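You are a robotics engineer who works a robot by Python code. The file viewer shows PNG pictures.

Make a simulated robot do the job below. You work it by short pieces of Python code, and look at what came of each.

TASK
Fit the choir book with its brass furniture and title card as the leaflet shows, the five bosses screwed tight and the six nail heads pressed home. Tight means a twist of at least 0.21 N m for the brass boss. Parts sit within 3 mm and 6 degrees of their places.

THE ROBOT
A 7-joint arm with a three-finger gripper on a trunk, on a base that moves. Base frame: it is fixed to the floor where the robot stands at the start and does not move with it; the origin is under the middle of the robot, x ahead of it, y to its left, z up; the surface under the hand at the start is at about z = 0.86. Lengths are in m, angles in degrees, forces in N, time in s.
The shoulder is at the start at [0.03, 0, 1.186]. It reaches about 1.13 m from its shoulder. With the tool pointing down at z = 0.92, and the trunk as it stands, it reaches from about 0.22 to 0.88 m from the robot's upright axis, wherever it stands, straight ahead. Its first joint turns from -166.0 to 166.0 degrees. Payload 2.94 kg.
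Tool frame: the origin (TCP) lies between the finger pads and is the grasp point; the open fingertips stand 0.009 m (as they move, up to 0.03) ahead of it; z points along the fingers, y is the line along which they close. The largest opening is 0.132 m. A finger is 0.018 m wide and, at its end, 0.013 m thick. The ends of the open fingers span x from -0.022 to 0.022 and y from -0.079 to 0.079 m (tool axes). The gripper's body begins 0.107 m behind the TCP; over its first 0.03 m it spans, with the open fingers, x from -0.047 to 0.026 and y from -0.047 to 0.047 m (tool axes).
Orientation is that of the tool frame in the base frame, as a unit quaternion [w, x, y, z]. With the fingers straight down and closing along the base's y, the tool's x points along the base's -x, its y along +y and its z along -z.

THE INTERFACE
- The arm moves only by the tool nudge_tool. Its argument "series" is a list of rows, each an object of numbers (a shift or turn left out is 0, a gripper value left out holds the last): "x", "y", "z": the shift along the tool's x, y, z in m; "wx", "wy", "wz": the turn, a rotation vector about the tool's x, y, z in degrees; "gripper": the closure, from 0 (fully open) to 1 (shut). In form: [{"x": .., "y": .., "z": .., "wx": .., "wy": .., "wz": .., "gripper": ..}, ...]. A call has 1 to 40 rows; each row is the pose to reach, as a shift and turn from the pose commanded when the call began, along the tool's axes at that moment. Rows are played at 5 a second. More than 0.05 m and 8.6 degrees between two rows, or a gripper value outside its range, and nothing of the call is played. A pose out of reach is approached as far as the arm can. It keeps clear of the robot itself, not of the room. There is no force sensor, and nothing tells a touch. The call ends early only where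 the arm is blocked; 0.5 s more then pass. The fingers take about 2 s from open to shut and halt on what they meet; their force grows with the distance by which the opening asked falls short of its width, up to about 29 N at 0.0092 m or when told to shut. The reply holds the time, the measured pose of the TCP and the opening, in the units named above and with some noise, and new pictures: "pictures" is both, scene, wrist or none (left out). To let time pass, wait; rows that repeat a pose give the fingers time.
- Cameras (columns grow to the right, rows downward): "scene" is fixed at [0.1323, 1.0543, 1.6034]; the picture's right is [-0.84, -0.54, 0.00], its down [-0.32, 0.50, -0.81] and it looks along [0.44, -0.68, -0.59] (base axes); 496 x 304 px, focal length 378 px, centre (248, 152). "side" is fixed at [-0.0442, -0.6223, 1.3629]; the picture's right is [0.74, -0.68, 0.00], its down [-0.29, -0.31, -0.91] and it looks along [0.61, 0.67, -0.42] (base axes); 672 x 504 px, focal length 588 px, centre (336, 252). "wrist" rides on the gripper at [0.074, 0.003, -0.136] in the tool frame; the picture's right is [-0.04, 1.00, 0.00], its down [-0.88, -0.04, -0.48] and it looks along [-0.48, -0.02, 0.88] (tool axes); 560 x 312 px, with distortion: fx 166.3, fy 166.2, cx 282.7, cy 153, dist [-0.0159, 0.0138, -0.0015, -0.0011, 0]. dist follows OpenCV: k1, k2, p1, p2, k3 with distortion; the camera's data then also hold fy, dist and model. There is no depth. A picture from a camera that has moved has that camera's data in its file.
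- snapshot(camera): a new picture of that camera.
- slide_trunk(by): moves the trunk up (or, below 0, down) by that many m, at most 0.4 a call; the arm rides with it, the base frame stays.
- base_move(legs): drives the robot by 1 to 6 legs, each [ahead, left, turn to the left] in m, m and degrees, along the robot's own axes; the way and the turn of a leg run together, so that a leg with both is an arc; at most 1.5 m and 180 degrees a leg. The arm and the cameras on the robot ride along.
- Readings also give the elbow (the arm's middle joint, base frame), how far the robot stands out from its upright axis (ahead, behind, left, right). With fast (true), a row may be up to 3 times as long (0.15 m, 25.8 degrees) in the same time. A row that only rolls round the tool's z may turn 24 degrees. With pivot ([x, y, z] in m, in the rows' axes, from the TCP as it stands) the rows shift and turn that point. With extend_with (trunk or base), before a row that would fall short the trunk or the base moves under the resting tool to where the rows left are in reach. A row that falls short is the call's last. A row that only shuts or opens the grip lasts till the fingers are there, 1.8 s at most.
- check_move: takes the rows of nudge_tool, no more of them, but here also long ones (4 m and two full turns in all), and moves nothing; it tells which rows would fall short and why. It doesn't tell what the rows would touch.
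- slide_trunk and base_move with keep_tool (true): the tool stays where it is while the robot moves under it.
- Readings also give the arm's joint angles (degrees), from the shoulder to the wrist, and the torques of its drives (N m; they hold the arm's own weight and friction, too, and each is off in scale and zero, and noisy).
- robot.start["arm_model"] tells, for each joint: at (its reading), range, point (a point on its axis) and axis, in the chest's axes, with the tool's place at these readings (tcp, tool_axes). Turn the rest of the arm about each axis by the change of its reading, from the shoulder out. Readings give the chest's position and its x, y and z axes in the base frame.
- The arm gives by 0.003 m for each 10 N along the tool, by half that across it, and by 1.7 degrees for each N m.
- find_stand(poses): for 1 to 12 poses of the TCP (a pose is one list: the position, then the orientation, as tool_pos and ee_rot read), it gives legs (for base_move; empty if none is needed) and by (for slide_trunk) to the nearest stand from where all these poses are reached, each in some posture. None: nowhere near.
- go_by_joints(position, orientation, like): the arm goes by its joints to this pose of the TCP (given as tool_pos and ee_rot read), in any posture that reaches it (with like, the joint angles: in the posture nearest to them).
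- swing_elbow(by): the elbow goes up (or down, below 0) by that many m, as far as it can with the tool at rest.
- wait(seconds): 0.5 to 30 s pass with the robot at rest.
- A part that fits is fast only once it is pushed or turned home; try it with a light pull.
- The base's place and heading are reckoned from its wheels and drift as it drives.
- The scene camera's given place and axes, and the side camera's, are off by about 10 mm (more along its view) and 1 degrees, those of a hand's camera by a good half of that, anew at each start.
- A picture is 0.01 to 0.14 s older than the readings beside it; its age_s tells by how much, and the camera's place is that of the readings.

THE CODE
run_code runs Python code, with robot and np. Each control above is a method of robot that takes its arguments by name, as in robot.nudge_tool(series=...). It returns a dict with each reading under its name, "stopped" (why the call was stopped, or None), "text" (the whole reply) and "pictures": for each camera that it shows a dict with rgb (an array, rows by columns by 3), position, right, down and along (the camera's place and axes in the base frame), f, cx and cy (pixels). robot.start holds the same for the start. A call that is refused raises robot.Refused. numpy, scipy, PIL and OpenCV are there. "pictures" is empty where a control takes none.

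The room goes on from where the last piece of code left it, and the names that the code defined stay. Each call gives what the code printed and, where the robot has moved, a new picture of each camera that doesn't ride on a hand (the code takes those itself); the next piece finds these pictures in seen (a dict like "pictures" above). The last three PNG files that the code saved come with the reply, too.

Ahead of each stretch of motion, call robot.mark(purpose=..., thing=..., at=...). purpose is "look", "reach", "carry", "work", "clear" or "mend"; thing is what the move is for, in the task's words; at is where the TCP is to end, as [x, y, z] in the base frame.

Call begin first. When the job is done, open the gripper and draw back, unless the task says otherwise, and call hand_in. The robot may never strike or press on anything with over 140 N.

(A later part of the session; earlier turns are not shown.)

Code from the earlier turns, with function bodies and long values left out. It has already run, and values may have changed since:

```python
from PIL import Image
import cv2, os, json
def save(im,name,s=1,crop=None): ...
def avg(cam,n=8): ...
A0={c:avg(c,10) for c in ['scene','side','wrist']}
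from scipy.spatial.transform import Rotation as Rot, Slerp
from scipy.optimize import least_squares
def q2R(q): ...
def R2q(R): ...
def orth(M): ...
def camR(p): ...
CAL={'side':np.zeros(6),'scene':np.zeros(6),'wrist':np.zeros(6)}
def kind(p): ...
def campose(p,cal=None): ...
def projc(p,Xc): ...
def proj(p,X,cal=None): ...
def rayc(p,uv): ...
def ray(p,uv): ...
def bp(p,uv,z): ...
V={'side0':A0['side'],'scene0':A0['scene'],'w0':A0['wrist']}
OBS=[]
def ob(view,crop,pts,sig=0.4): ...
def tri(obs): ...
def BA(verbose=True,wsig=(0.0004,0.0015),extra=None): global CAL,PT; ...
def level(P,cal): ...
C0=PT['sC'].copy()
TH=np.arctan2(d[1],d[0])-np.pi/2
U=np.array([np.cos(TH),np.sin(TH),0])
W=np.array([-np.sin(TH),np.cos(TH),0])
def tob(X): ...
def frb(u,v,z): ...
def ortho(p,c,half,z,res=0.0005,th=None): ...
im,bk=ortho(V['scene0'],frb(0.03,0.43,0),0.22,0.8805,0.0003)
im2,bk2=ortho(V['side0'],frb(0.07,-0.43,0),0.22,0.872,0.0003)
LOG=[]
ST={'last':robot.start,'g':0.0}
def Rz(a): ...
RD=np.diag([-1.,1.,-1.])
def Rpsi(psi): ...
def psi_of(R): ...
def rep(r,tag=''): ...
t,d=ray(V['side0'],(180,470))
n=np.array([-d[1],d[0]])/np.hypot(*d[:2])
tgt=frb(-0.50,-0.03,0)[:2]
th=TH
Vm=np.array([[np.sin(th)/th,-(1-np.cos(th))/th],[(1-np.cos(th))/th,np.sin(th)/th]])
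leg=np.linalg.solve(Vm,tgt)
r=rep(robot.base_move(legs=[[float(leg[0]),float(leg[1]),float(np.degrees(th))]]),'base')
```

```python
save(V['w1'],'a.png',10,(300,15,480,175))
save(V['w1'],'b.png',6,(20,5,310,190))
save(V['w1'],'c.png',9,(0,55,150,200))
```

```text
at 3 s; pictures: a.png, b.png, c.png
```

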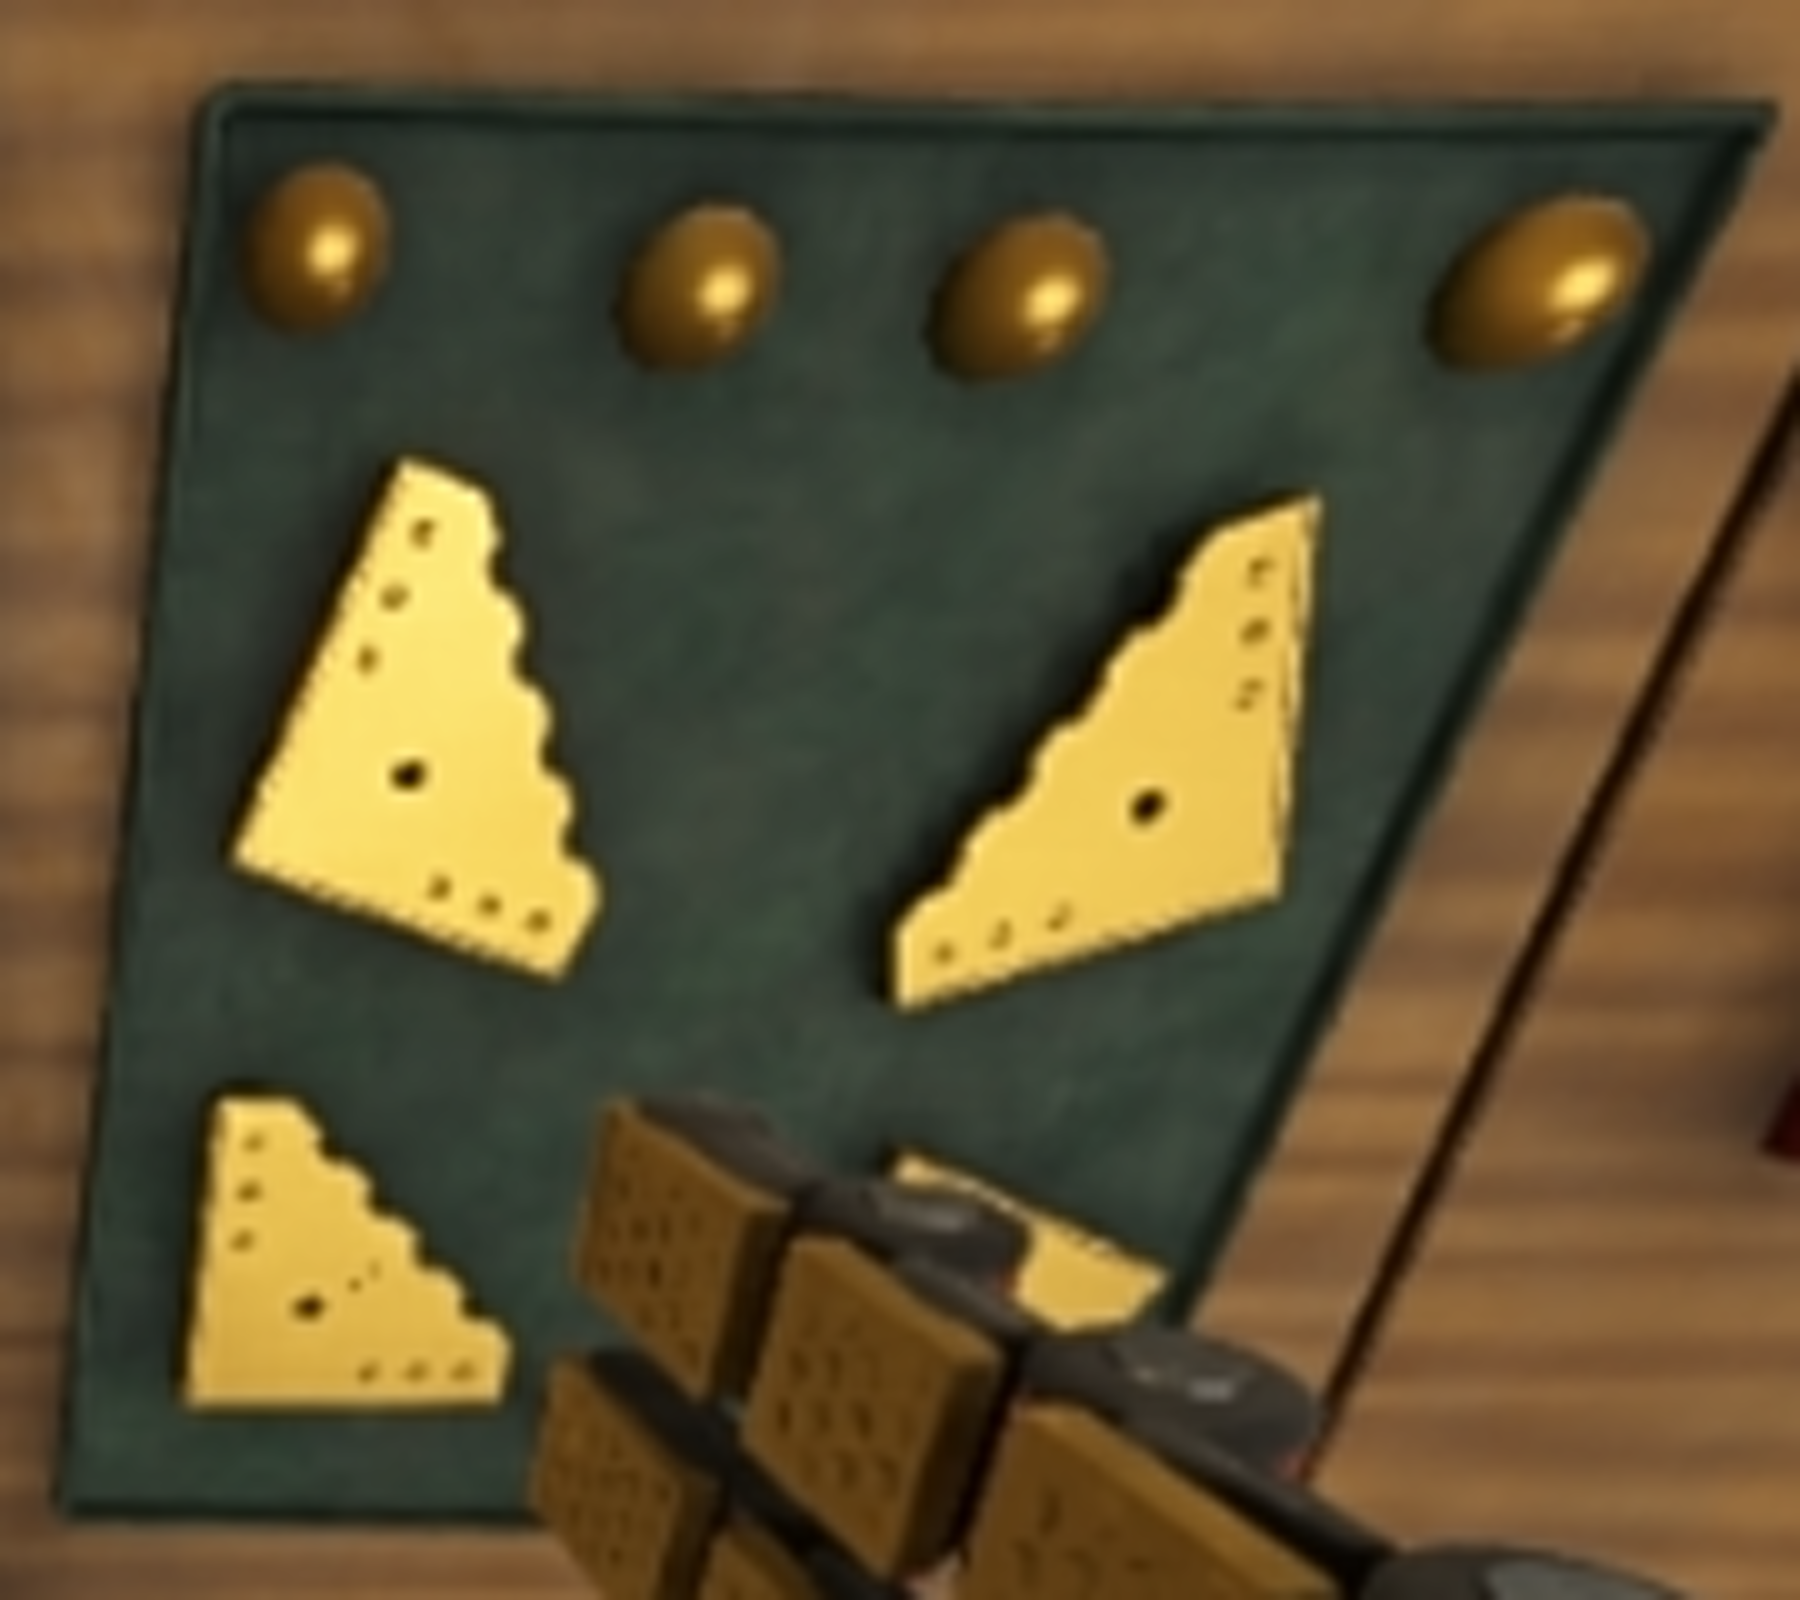

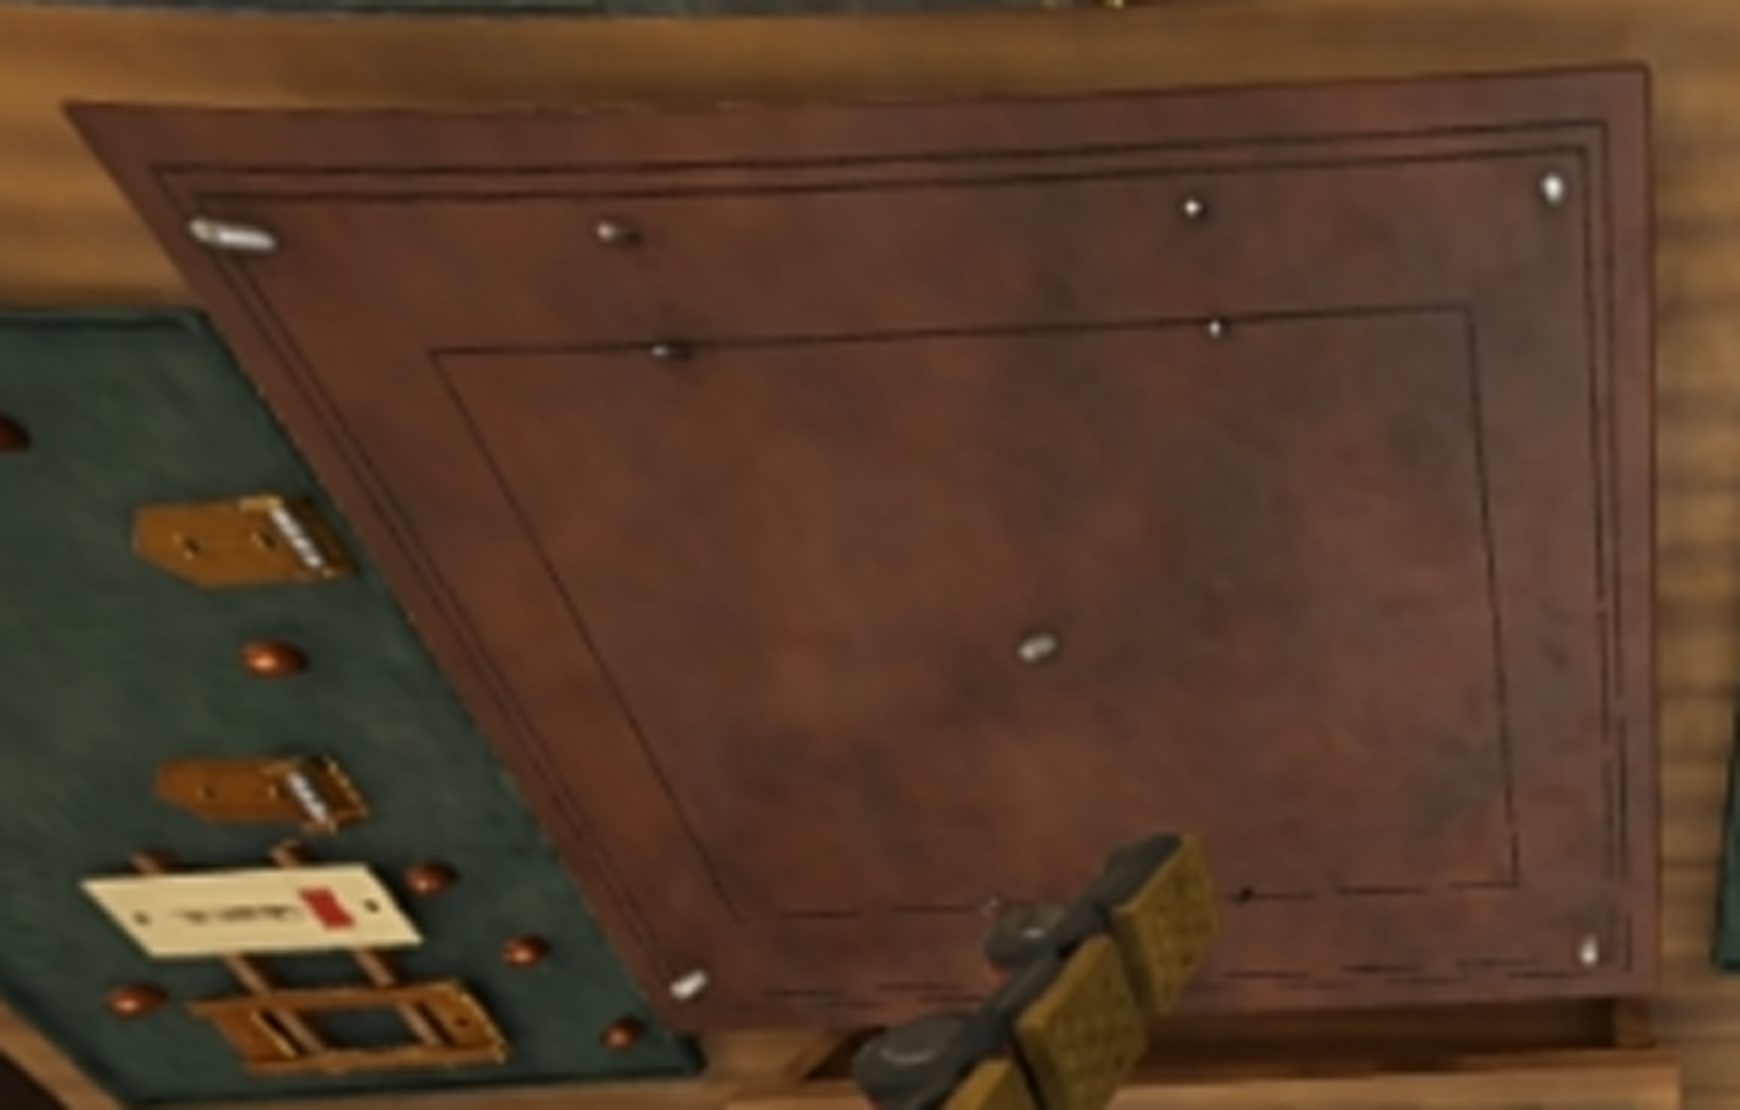

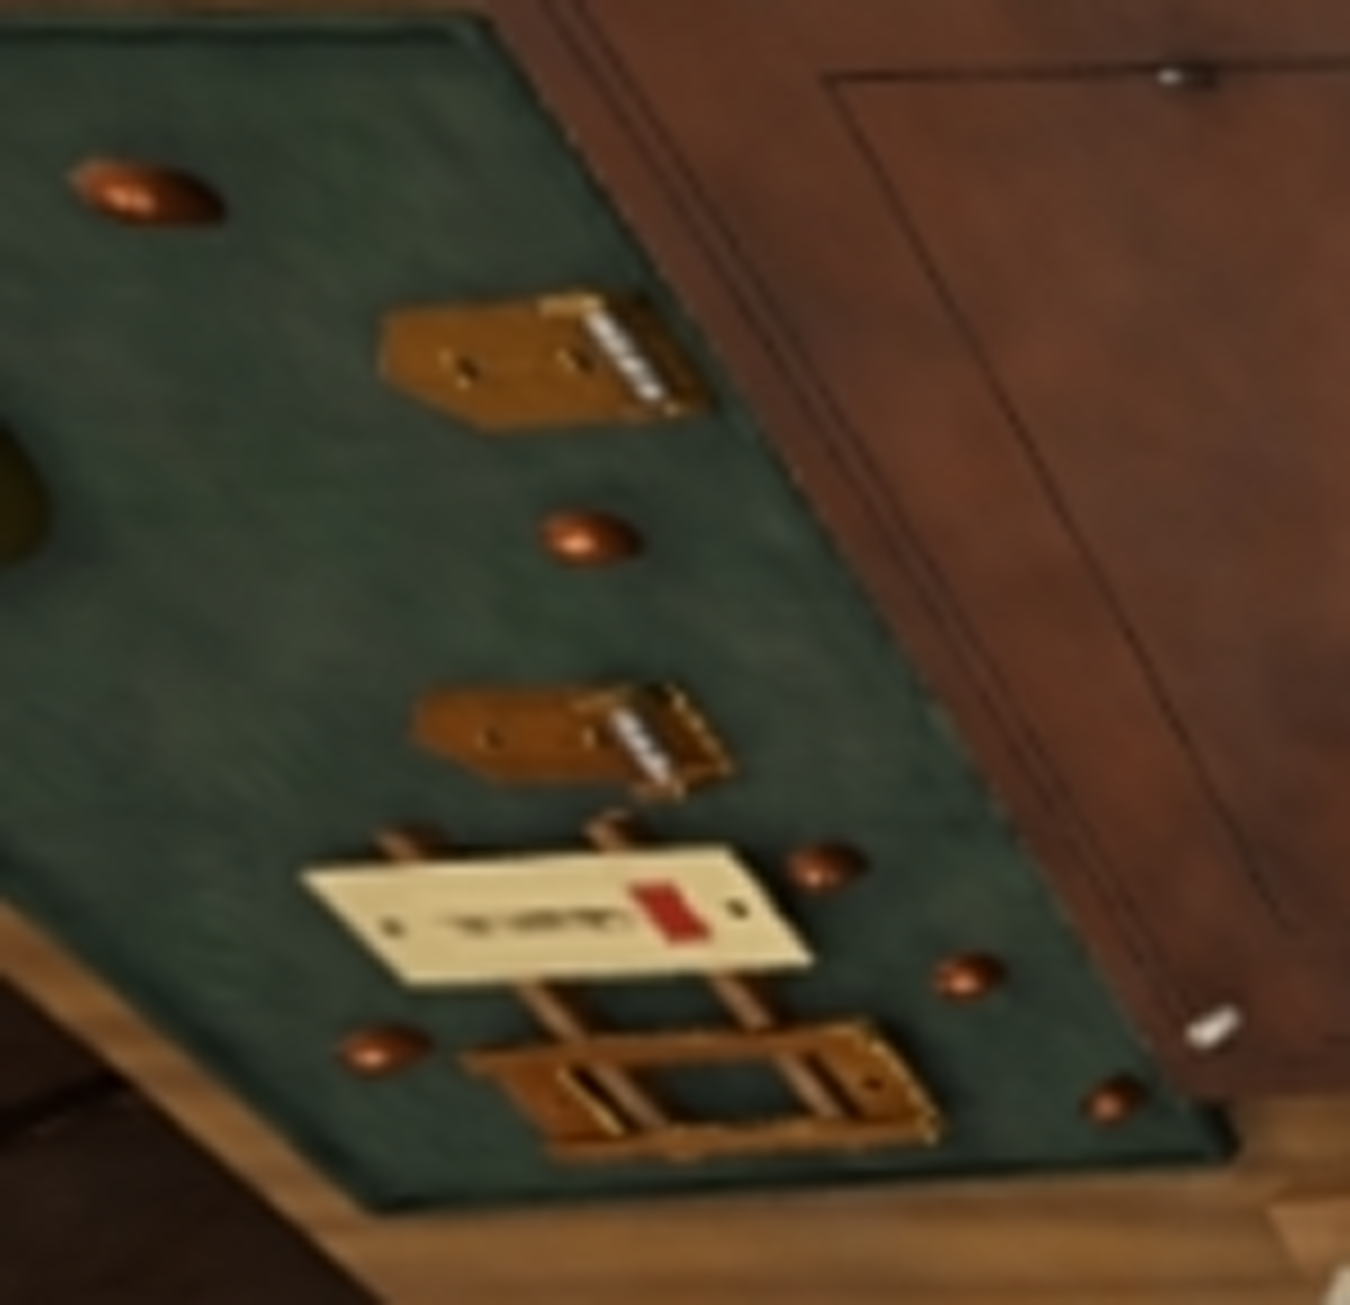

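```python
ob('w1',(300,15,10),dict(k2=(408,774),k2t=(229,859),k2a=(402,455),k2b=(561,982),k4=(1147,805),k4t=(1282,893),k4a=(1324,492),k4b=(898,1012),k1=(308,1306),k1t=(185,1408),k1a=(217,1098),k1b=(502,1403),k3t=(1170,1277),k3b=(902,1153)),0.25)
ob('w1',(300,15,10),dict(B1=(314,249),B2=(698,289),B3=(1016,297),B4=(1535,284)),0.5)
ob('w1',(20,5,6),dict(bNR=(60,101),bNL=(1650,63),bFL=(1660,996),sNR=(232,236),sNL=(1552,188),sC=(1037,647),sFL=(1589,950),sFR=(688,984),pRN=(617,232),pRF=(670,351),pLN=(1193,208),pLF=(1217,328),pCL=(1245,894),iNR=(429,352),iNL=(1468,306),iFL=(1517,884),iFR=(741,917)),0.35)
ob('w1',(0,55,9),dict(n1=(148,194),n2=(590,539),n3=(826,867),n4=(969,975),n5=(1114,1100),n6=(384,1050),chL=(738,909),chR=(392,927),cNL=(728,846),cFL=(815,965),cFR=(410,987),cNR=(297,873),c1a=(578,358),c1b=(462,369),c2a=(598,737),c2b=(490,738),fhL=(874,1083)),0.45)
ob('scene0',(40,145,9),dict(B1=(1447,672),B2=(1179,793),k2=(1159,513),k3=(352,513),k4=(565,774),k4t=(391,796),k4a=(618,952),k4b=(660,600),k2t=(1246,420),k2a=(1307,620),k2b=(950,488),k1t=(1004,186),k1a=(1137,328),k3t=(234,608),k3b=(560,549)),0.5)
def BA(verbose=True,wsig=(0.0003,0.001),extra=None,show=None):
    global CAL,PT
    cnt={}
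    for o in OBS: cnt[o[1]]=cnt.get(o[1],0)+1
    names=sorted(n for n in cnt if cnt[n]>=2)
    obs=[o for o in OBS if cnt[o[1]]>=2]
    X0=np.array([PT[n] if n in PT else tri([(V[v],uv) for v,m,uv,s in obs if m==n]) for n in names])
    wv=[v for v in V if kind(V[v])=='wrist' and any(o[0]==v for o in obs)]
    byv={v:([names.index(o[1]) for o in obs if o[0]==v],np.array([o[2] for o in obs if o[0]==v]),np.array([o[3] for o in obs if o[0]==v])) for v in {o[0] for o in obs}}
    def unpack(x):
        cal={'side':x[0:6],'scene':x[6:12],'wrist':x[12:18]}
        for i,v in enumerate(wv): V[v]['adj']=x[18+6*i:24+6*i].copy()
        return cal,x[18+6*len(wv):].reshape(-1,3)
    def res(x):
        cal,X=unpack(x); r=[]
        for v,(idx,uv,s) in byv.items(): r.append(((proj(V[v],X[idx],cal)-uv)/s[:,None]).ravel())
        for c in ['side','scene']: r.append(cal[c]/np.array([.012,.012,.015,.015,.015,.015]))
        r.append(cal['wrist']/np.array([.004,.004,.006,.007,.007,.007]))
        for v in wv: r.append(V[v]['adj']/(np.array([.01,.01,.001,.003,.003,.02]) if v=='w0' else np.array([wsig[0]]*3+[wsig[1]]*3)))
        if extra: r.append(np.array(extra(dict(zip(names,X)),cal)))
        return np.concatenate(r)
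    x0=np.concatenate([CAL['side'],CAL['scene'],CAL['wrist']]+[V[v].get('adj',np.zeros(6)) for v in wv]+[X0.ravel()])
    s=least_squares(res,x0,loss='soft_l1',f_scale=1.5,x_scale=0.001,max_nfev=40)
    CAL,X=unpack(s.x); PT=dict(zip(names,X))
    cov=np.linalg.inv(s.jac.T@s.jac); sd=np.sqrt(np.diag(cov))
    if verbose:
        for i,c in enumerate(['side','scene','wrist']): print(c,CAL[c],sd[6*i:6*i+6])
        for v in wv: print(v,np.round(V[v]['adj']*1000,1))
        for i,n in enumerate(names):
            e=[(v,np.round(proj(V[v],PT[n])-uv,1).tolist()) for v,m,uv,_ in obs if m==n and np.abs(proj(V[v],PT[n])-uv).max()>0.7]
            if show is None or any(n.startswith(a) for a in show) or e: print(n,tob(PT[n]),np.round(sd[18+6*len(wv)+3*i:][:3]*1000,1),e)
    return s
s=BA(extra=level)
```

```text
side [-0.0005  0.0038 -0.0014  0.0101  0.0077  0.0071] [0.0073 0.0066 0.0111 0.0018 0.0049 0.0028]
scene [-0.0069 -0.0098  0.0006 -0.003   0.0079  0.0076] [0.006  0.0054 0.0092 0.0026 0.0046 0.0036]
wrist [-0.0003 -0.001  -0.0002 -0.0017  0.0124 -0.0016] [0.0038 0.0038 0.0052 0.0026 0.003  0.0046]
w0 [  7.3  -5.3   0.1  -2.5  -0.3 -10.3]
w1 [-0.   0.  -0.   0.4 -0.1  0.1]
B1 [-0.113   0.2964  0.8748] [4.4 4.2 6.8] []
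B2 [-0.1014  0.3804  0.875 ] [4.6 4.6 6.8] []
B3 [-0.0954  0.4506  0.8758] [4.7 4.9 6.7] []
B4 [-0.0905  0.5605  0.8756] [5.1 5.6 6.7] []
B5 [0.1809 0.4058 0.8755] [6.  4.8 6.7] []
bFL [0.1697 0.213  0.9454] [5.4 4.3 6.2] [('side0', [0.9, -0.3]), ('w1', [0.1, -1.2])]
bNL [-0.1441  0.2132  0.9452] [4.2 4.  6.2] [('side0', [0.1, -0.8]), ('scene0', [-0.7, 0.8])]
bNR [-0.1464 -0.2208  0.9451] [4.6 5.  6.2] []
c1a [-0.0291 -0.345   0.8691] [4.8 6.1 6.7] []
c1b [-0.027  -0.3751  0.869 ] [4.9 6.3 6.7] []
c2a [ 0.0771 -0.4145  0.8693] [5.1 6.9 6.7] []
c2b [ 0.0763 -0.4442  0.8689] [5.2 7.1 6.7] []
cFL [ 0.1561 -0.3915  0.8761] [5.3 6.9 6.7] []
cFR [ 0.157  -0.5159  0.8766] [5.5 7.9 6.7] [('w0', [0.1, -0.7])]
cNL [ 0.1134 -0.3925  0.8759] [5.1 6.8 6.7] [('scene0', [-0.2, -0.8])]
cNR [ 0.1153 -0.5176  0.8761] [5.5 7.8 6.7] []
chL [ 0.1345 -0.4026  0.8763] [5.2 7.  6.7] []
chR [ 0.1361 -0.5062  0.8763] [5.5 7.8 6.7] []
fhL [ 0.2027 -0.4012  0.8763] [5.4 7.2 6.7] []
fhR [ 0.2049 -0.5044  0.8763] [5.7 8.  6.7] []
iFL [0.116  0.1552 0.9454] [4.9 4.2 6.2] []
iFR [ 0.1139 -0.1658  0.9452] [4.8 5.3 6.2] []
iNL [-0.0869  0.1566  0.9455] [4.2 3.9 6.2] []
iNR [-0.0895 -0.1649  0.9458] [4.4 4.8 6.2] []
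k1 [0.1372 0.3151 0.8808] [5.4 4.4 6.8] []
k1a [0.0749 0.2857 0.8793] [5.  4.2 7. ] []
k1t [0.1686 0.2817 0.8806] [5.7 4.3 7.1] []
k2 [-0.0051  0.327   0.8803] [4.7 4.3 6.8] []
k2a [-0.0731  0.3181  0.8803] [4.5 4.2 6.8] []
k2b [0.0473 0.3713 0.8818] [5.1 4.5 6.9] []
k2t [0.0125 0.2846 0.8812] [4.7 4.1 6.9] []
k3b [0.0999 0.4723 0.8808] [5.6 5.  6.8] []
k3t [0.1407 0.5565 0.8821] [6.2 5.5 6.8] []
k4 [0.0118 0.509  0.8813] [5.3 5.2 6.8] []
k4a [-0.0545  0.5258  0.8812] [5.1 5.4 6.7] []
k4b [0.0597 0.4599 0.8825] [5.4 4.9 6.8] []
k4t [0.0351 0.5493 0.8821] [5.5 5.5 6.8] []
n1 [-0.0683 -0.4091  0.8723] [5.  6.5 6.7] []
n2 [ 0.0177 -0.3714  0.8724] [4.9 6.4 6.7] []
n3 [ 0.1229 -0.372   0.8728] [5.1 6.7 6.7] []
n4 [ 0.1658 -0.3512  0.8726] [5.2 6.7 6.7] []
n5 [ 0.218  -0.3297  0.8725] [5.4 6.7 6.7] []
n6 [ 0.1832 -0.5481  0.8726] [5.7 8.2 6.7] []
pCL [0.1119 0.0461 0.9505] [4.7 4.3 6.2] []
pCR [ 0.1122 -0.0575  0.951 ] [4.8 4.7 6.2] []
pLF [-0.0862  0.08    0.9511] [4.2 3.9 6.2] []
pLN [-0.1162  0.0796  0.9509] [4.2 3.9 6.2] []
pRF [-0.0876 -0.0891  0.951 ] [4.3 4.4 6.2] []
pRN [-0.1173 -0.0891  0.9509] [4.3 4.4 6.2] []
ros [-0.0195 -0.5391  0.8699] [5.4 7.6 6.7] []
sC [ 0.0084 -0.0052  0.9518] [4.3 4.2 6.2] []
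sFL [0.1442 0.1832 0.9518] [5.1 4.2 6.2] []
sFR [ 0.1411 -0.1949  0.9519] [4.9 5.6 6.2] []
sNL [-0.1154  0.1845  0.9518] [4.2 3.9 6.2] []
sNR [-0.1176 -0.1935  0.952 ] [4.5 4.9 6.1] []
tNR [-0.1469 -0.2241  0.8654] [4.6 5.1 6.7] [('w0', [0.8, -0.5])]
at 3 s; pictures: none, as the robot has not moved
```

```python
C0=PT['sC'].copy()
d=(PT['sNL']-PT['sNR'])+(PT['sFL']-PT['sFR']); TH=np.arctan2(d[1],d[0])-np.pi/2
U=np.array([np.cos(TH),np.sin(TH),0]);W=np.array([-np.sin(TH),np.cos(TH),0])
def toolcam(p,r):
    R=q2R(r['ee_rot']);P=np.array(r['tool_pos'])
    return R.T@(np.array(p['position'])-P), R.T@camR(p)
print(toolcam(V['w0'],robot.start)); print(toolcam(V['w1'],ST['last']))
a=V['w1']['rgb']
im=np.hstack([cv2.resize(a[130:200,185:235],None,fx=14,fy=14,interpolation=cv2.INTER_CUBIC),cv2.resize(a[115:185,345:400],None,fx=14,fy=14,interpolation=cv2.INTER_CUBIC)])
im=(255*(im/255.)**0.7).astype(np.uint8)
Image.fromarray(im).save('a.png')
```

```text
(array([ 0.0754,  0.0021, -0.1371]), array([[-0.0426, -0.8793, -0.4744],
       [ 0.9991, -0.0383, -0.0188],
       [-0.0016, -0.4748,  0.8801]]))
(array([ 0.0733,  0.004 , -0.1357]), array([[-0.0427, -0.8786, -0.4757],
       [ 0.9991, -0.0365, -0.0223],
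       [ 0.0022, -0.4762,  0.8793]]))
at 3 s; pictures: a.png
```

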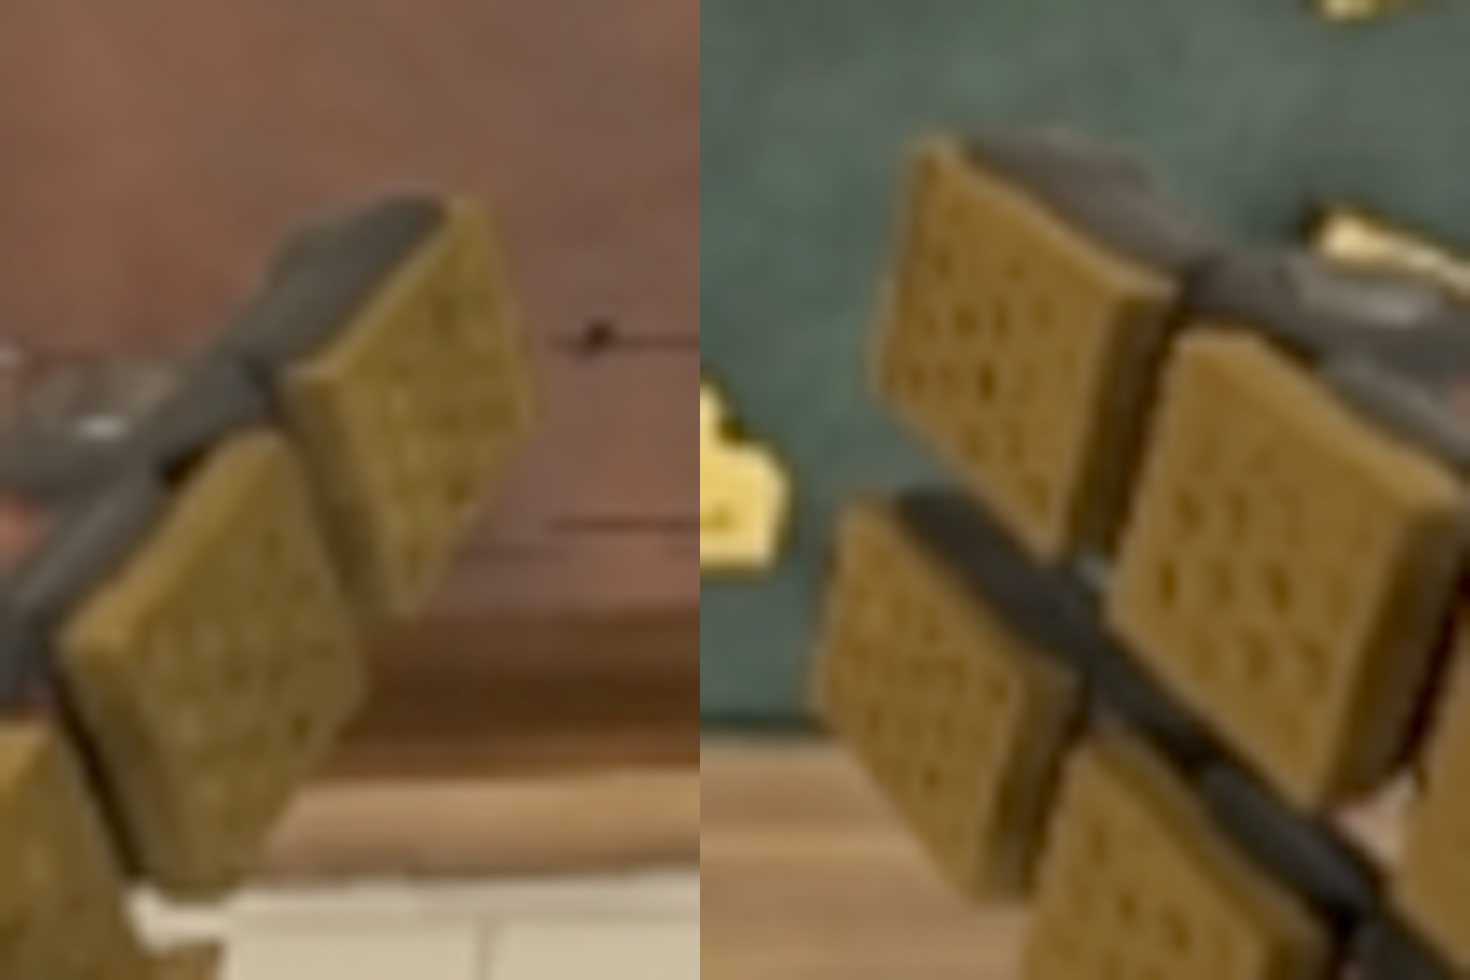

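```python
print(V['w1']['position'],V['w1']['right'],V['w1']['down'],V['w1']['along'])
print(V['w0']['position'],V['w0']['right'],V['w0']['down'],V['w0']['along'])
MT=np.array([0.0743,0.003,-0.1364]); MR=orth(np.array([[-0.0426,-0.879,-0.475],[0.9991,-0.0374,-0.0205],[0.0003,-0.4755,0.8797]]))
def tcam(p=None,cal=None):
    p=p or V['w1']
    q={k:p[k] for k in ['f','fy','cx','cy','dist','rgb']}; q['position']=MT; q['R0']=MR; return q
TC=tcam()
padS=[(185+484/14,130+198/14),(185+538/14,130+420/14),(185+330/14,130+378/14),(185+412/14,130+618/14)]
padD=[(345+(a-700)/14,115+b/14) for a,b in [(918,140),(868,385),(845,505),(808,695),(1115,293),(1050,555),(1035,690),(975,900)]]
def bpy(p,uv,y):
    t,d=ray(p,uv); return t+d*(y-t[1])/d[1]
for uv in padS: print(bpy(TC,uv,-0.06615)*1000)
for uv in padD: print(bpy(TC,uv,0.06615)*1000)
```

```text
[0.6273 0.4134 1.3027] [ 0.3447  0.9387 -0.005 ] [ 0.8278 -0.3015  0.4731] [ 0.4426 -0.1672 -0.881 ]
[0.4169 0.2222 1.3034] [ 0.0426  0.9991 -0.0004] [ 0.8792 -0.0373  0.4748] [ 0.4744 -0.0205 -0.88  ]
[  0.9087 -66.15    25.9365]
[-19.0224 -66.15    26.0586]
[  2.2691 -66.15    -4.1872]
[-18.1051 -66.15    -2.462 ]
[28.4475 66.15   -6.5726]
[12.5587 66.15   -6.322 ]
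[ 4.2007 66.15   -6.3973]
[-10.0516  66.15    -6.4665]
[ 28.4934  66.15   -29.8342]
[ 13.5724  66.15   -29.8152]
[  6.21   66.15  -31.499]
[ -8.3397  66.15   -30.8589]
at 3 s; pictures: none, as the robot has not moved
```

```python
def padres(cal):
    R,t=campose(TC,cal); out=[]
    for uvs,y in [(padS,-0.06615),(padD,0.06615)]:
        d=rayc(TC,np.array(uvs))@R.T; out.append(t+d*((y-t[1])/d[:,1])[:,None])
    S,D=out
    r=[(S[:2,2].mean()-D[:4,2].mean())/0.001,(S[2:,2].mean()-D[4:,2].mean())/0.001,(0.5*S[:2,2].mean()+0.5*D[:4,2].mean()-0.0088)/0.001,S[:,0].mean()/0.0005,D[:,0].mean()/0.0005]
    return r,S,D
def ext(P,cal): return level(P,cal)+padres(cal)[0]
s=BA(extra=ext,show=['s','k','b','t'])
r_,S,D=padres(CAL); print(r_); print(S*1000); print(D*1000)
```

```text
side [-0.0021  0.0059 -0.005   0.0102  0.0115  0.0089] [0.0055 0.0051 0.0113 0.0018 0.0039 0.0024]
scene [-0.0055 -0.0132  0.0066 -0.003   0.0113  0.0101] [0.0042 0.0038 0.0084 0.0026 0.0038 0.003 ]
wrist [-0.0075  0.0001  0.0007 -0.0017  0.0104  0.0022] [0.0005 0.0007 0.0009 0.0026 0.0027 0.0035]
w0 [  4.7  -3.9   0.1  -2.5  -0.3 -10.2]
w1 [-0.   0.  -0.   0.4 -0.1  0.2]
bFL [0.1604 0.2111 0.9459] [2.9 1.2 3.7] [('side0', [0.9, -0.3]), ('w1', [0.1, -1.2])]
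bNL [-0.1527  0.2104  0.9458] [1.1 1.2 3.7] [('side0', [0.1, -0.8]), ('scene0', [-0.7, 0.8])]
bNR [-0.1539 -0.2227  0.9456] [2.5 3.8 3.7] []
cFR [ 0.1498 -0.5163  0.8773] [3.1 7.3 4.4] [('w0', [0.1, -0.7])]
cNL [ 0.1059 -0.3932  0.8767] [2.6 6.1 4.4] [('scene0', [-0.2, -0.8])]
k1 [0.1277 0.3128 0.8815] [2.9 1.3 4.6] []
k1a [0.0656 0.2834 0.88  ] [2.3 1.1 4.9] []
k1t [0.1591 0.2796 0.8813] [3.3 1.2 5. ] []
k2 [-0.0143  0.3244  0.881 ] [1.7 1.5 4.7] []
k2a [-0.0822  0.3153  0.881 ] [1.2 1.6 4.6] []
k2b [0.0379 0.3687 0.8825] [2.3 1.8 4.7] []
k2t [0.0034 0.282  0.8819] [1.7 1.1 4.8] []
k3b [0.0901 0.4697 0.8815] [3.1 2.6 4.6] []
k3t [0.1305 0.5538 0.8828] [3.8 3.3 4.6] []
k4 [0.002  0.5061 0.882 ] [2.5 3.1 4.5] []
k4a [-0.0642  0.5226  0.8819] [2.1 3.4 4.5] []
k4b [0.05   0.4572 0.8832] [2.7 2.5 4.6] []
k4t [0.0251 0.5463 0.8828] [2.8 3.4 4.5] []
sC [ 0.     -0.0071  0.9524] [1.2 2.2 3.7] []
sFL [0.135  0.1813 0.9524] [2.4 1.2 3.7] []
sFR [ 0.133  -0.196   0.9525] [2.1 4.3 3.7] []
sNL [-0.124   0.1818  0.9524] [1.  0.9 3.7] []
sNR [-0.1252 -0.1954  0.9526] [2.2 3.6 3.7] []
tNR [-0.1543 -0.226   0.8661] [2.6 4.  4.5] [('w0', [0.8, -0.5])]
[np.float64(-0.5294476382684612), np.float64(0.25924741226070536), np.float64(0.003973134067058667), np.float64(-0.34975552482948563), np.float64(0.3806081396516593)]
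[[  8.1514 -66.15     8.5753]
 [ -9.5148 -66.15     8.5032]
 [  9.3625 -66.15   -18.2779]
 [ -8.6987 -66.15   -16.892 ]]
[[ 21.5872  66.15     8.7258]
 [  3.7676  66.15     9.1627]
 [ -5.6217  66.15     9.1613]
 [-21.6573  66.15     9.225 ]
 [ 21.6381  66.15   -17.2471]
 [  4.9046  66.15   -17.1052]
 [ -3.3648  66.15   -18.9286]
 [-19.7314  66.15   -18.0959]]
at 3 s; pictures: none, as the robot has not moved
```

```python
C0=PT['sC'].copy()
d=(PT['sNL']-PT['sNR'])+(PT['sFL']-PT['sFR']); TH=np.arctan2(d[1],d[0])-np.pi/2
U=np.array([np.cos(TH),np.sin(TH),0]);W=np.array([-np.sin(TH),np.cos(TH),0])
print(C0,np.degrees(TH))
def toolpose(p):
    R=camR(p)@MR.T; return np.array(p['position'])-R@MT,R
Pc,Rc=toolpose(V['w1'])
ST['P']=0.5*(Pc+np.array(ST['last']['tool_pos'])); ST['R']=orth(Rc+q2R(ST['last']['ee_rot'])); ST['psi']=psi_of(ST['R'])
def gw(w): return float(np.clip(1-w/0.1323,0,1))
def mkrows(poses):
    rows=[]
    for P,R,g,hint in poses:
        dd=ST['R'].T@(P-ST['P']); w=Rot.from_matrix(ST['R'].T@R).as_rotvec(degrees=True)
        n=np.linalg.norm(w)
        if n>1e-6 and abs(hint)>150:
            alt=w*(n-360)/n
            if abs(alt[2]-hint)<abs(w[2]-hint): w=alt
        rows.append(dict(x=float(dd[0]),y=float(dd[1]),z=float(dd[2]),wx=float(w[0]),wy=float(w[1]),wz=float(w[2]),gripper=float(g)))
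    return rows
def plan(wps,v=0.22,acc=0.55,wv=40.,rad=0.03,gspan=(0.0,0.8),g=None,tilt=None):
    # wps: list of (P,psi); smooth path from the commanded pose
    pts=[np.r_[ST['P'],ST['psi']]]+[np.r_[P,ps] for P,ps in wps]
    k=v/wv
    Q=[np.r_[p[:3],p[3]*k] for p in pts]
    path=[Q[0]]
    for i in range(1,len(Q)-1):
        a,b,c=Q[i-1],Q[i],Q[i+1]; la,lb=np.linalg.norm(b-a),np.linalg.norm(c-b)
        ra=min(rad,la*(0.9 if i==1 else 0.5)); rb=min(rad,lb*(0.9 if i==len(Q)-2 else 0.5))
        p0=b+(a-b)*ra/max(la,1e-9); p2=b+(c-b)*rb/max(lb,1e-9)
        for t in np.linspace(0,1,15): path.append((1-t)**2*p0+2*t*(1-t)*b+t*t*p2)
    path.append(Q[-1]); path=np.array(path)
    dl=np.diff(path,axis=0); seg=np.maximum(np.linalg.norm(dl[:,:3],axis=1),np.abs(dl[:,3]))+1e-9
    S=np.r_[0,np.cumsum(seg)]; L=S[-1]
    vm=min(v,np.sqrt(L*acc)); ta=vm/acc; T=L/vm+ta; n=max(1,int(np.ceil(T/0.2)))
    R0err=Rot.from_matrix(ST['R']@Rpsi(ST['psi']).T).as_rotvec(); R1err=np.zeros(3) if tilt is None else np.asarray(tilt)
    poses=[]; g0=ST['g']; g1=g0 if g is None else g
    for i in range(1,n+1):
        t=T*i/n
        s=0.5*acc*t*t if t<ta else (L-0.5*acc*(T-t)**2 if t>T-ta else 0.5*vm*ta+vm*(t-ta))
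        q=np.array([np.interp(s,S,path[:,j]) for j in range(4)]); ps=q[3]/k; f=s/L
        fg=np.clip((i/n-gspan[0])/(gspan[1]-gspan[0]),0,1)
        poses.append((q[:3],Rot.from_rotvec(R0err*(1-f)+R1err*f).as_matrix()@Rpsi(ps),g0+(g1-g0)*fg,-(ps-ST['psi'])))
    return poses
def play(poses,tag='',check=False,**kw):
    r=None
    for i in range(0,len(poses),40):
        ch=poses[i:i+40]; base=poses[i-1][3] if i else 0
        ch=[(a,b,c,h-base) for a,b,c,h in ch]
        rows=mkrows(ch)
        if check: print(robot.check_move(series=rows)['text']); return
        r=robot.nudge_tool(series=rows,**kw)
        ST['P'],ST['R'],ST['g']=ch[-1][0].copy(),ch[-1][1].copy(),ch[-1][2]; ST['psi']=ST['psi']-ch[-1][3]
        rep(r,tag)
        if r['stopped']: print(r['text']); raise RuntimeError('stopped')
    return r
def go(wps,tag='',check=False,**kw): return play(plan(wps,**kw),tag,check)
def grip(g,tag='grip',n=1): return play([(ST['P'],ST['R'],g,0)]*n,tag)
def mark(pu,th,at): robot.mark(purpose=pu,thing=th,at=[float(x) for x in at])
def look(name,n=5):
    V[name]=avg('wrist',n); p=V[name]; p['w']=ST['last']['grip_width']; p['cmdP']=ST['P'].copy(); p['cmdR']=ST['R'].copy(); p['read']=ST['last']
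    P,R=toolpose(p); print(name,'campose-cmd mm',np.round((P-ST['P'])*1000,2),'rot',np.round(Rot.from_matrix(R@ST['R'].T).as_rotvec(degrees=True),2))
    return p
def cornerpose(k):
    t,h,a,b=[tob(PT[k+s_]) for s_ in ['t','','a','b']]
    e=(b-a)[:2]; n=np.array([e[1],-e[0]])/np.linalg.norm(e)
    if n@(t-h)[:2]<0: n=-n
    return h,np.degrees(np.arctan2(n[1],n[0])),n
h,ang,n=cornerpose('k2'); print(h,ang)
c=h[:2]+n*0.0065
tg=frb(c[0],c[1],0.965)
mark('reach','brass corner piece',frb(c[0],c[1],0.903))
wps=[(frb(c[0],c[1],1.03),ang+90),(tg,ang+90)]
go(wps,check=True,g=gw(0.10))
go(wps,'hover k2',g=gw(0.10),rad=0.06)
look('w2'); save(V['w2'],'a.png',3)
```

```text
[0.6474 0.1985 0.9524] -17.4047397007867
[-0.0158  0.3314  0.881 ] -65.75739466490768
every row is in reach
hover k2 t=5.5 book=[-0.0137  0.3226  0.9664] psi=24.40 w=0.0998 stop=None err_mm=[-1.4 -2.6  1.4] rot=[-0.11 -0.12  0.16]
   q [-37.3, 20.7, 24.3, 94.0, -0.2, 40.5, 12.8] tq [-1.23, -18.18, -26.73, -10.45, 0.48, 0.12, 0.09]
w2 campose-cmd mm [-2.49 -1.88  3.49] rot [-0.12 -0.16  0.06]
at 5 s; pictures: scene, side, a.png
```

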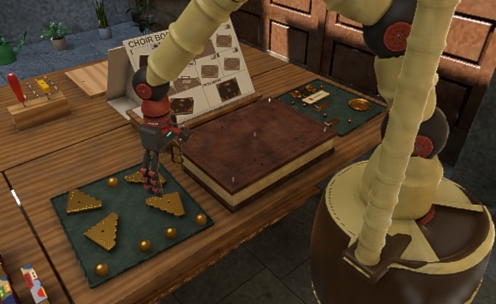

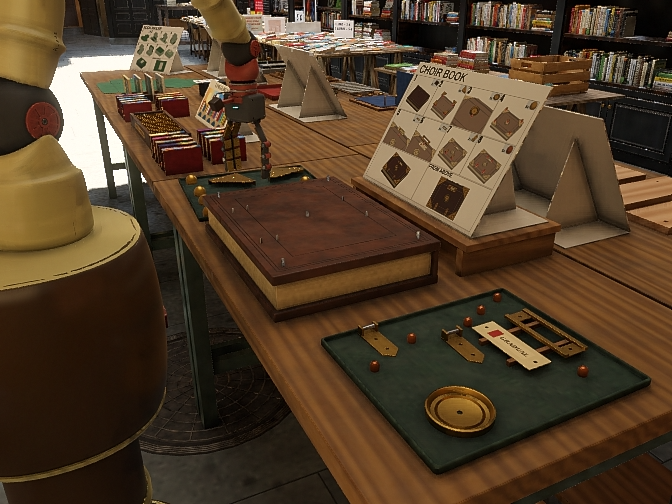

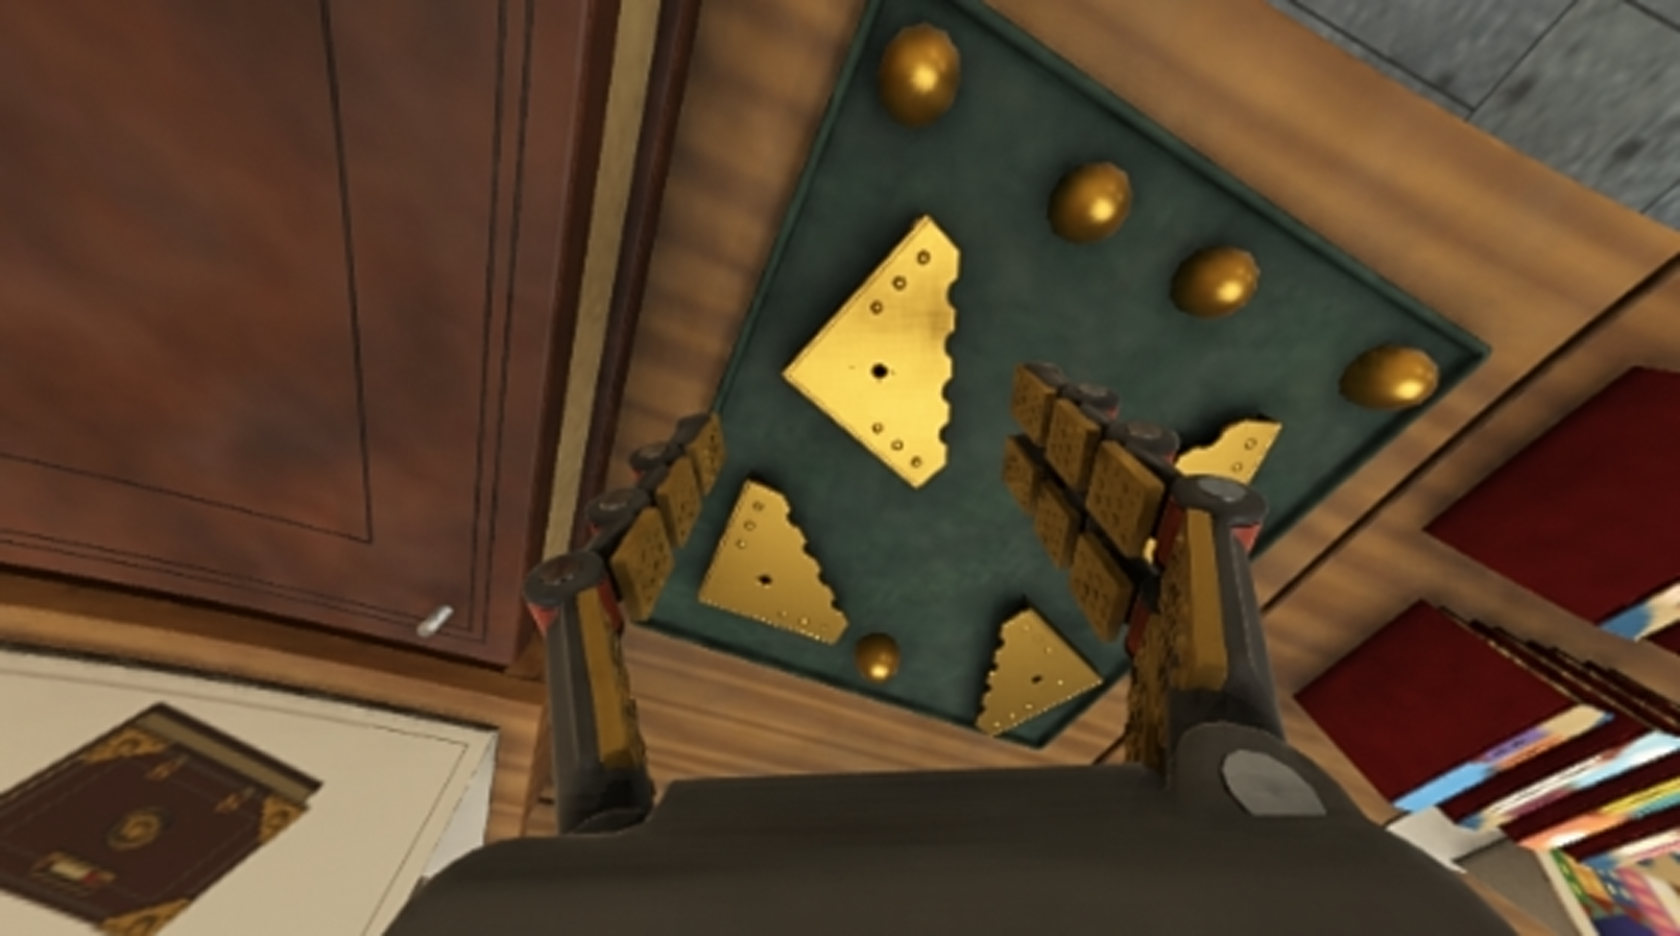

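```python
p=look('w2b')
print(np.abs(V['w2b']['rgb'].astype(float)-V['w2']['rgb']).mean())
save(p,'a.png',9,(225,0,425,175))
save(p,'b.png',9,(190,140,400,255))
a=p['rgb'][205:312,0:175][::-1,::-1]; save(np.ascontiguousarray((255*(a/255.)**0.7).astype(np.uint8)),'c.png',8)
```

```text
w2b campose-cmd mm [-2.49 -1.88  3.49] rot [-0.12 -0.16  0.06]
3.7608325702075702
at 5 s; pictures: a.png, b.png, c.png
```

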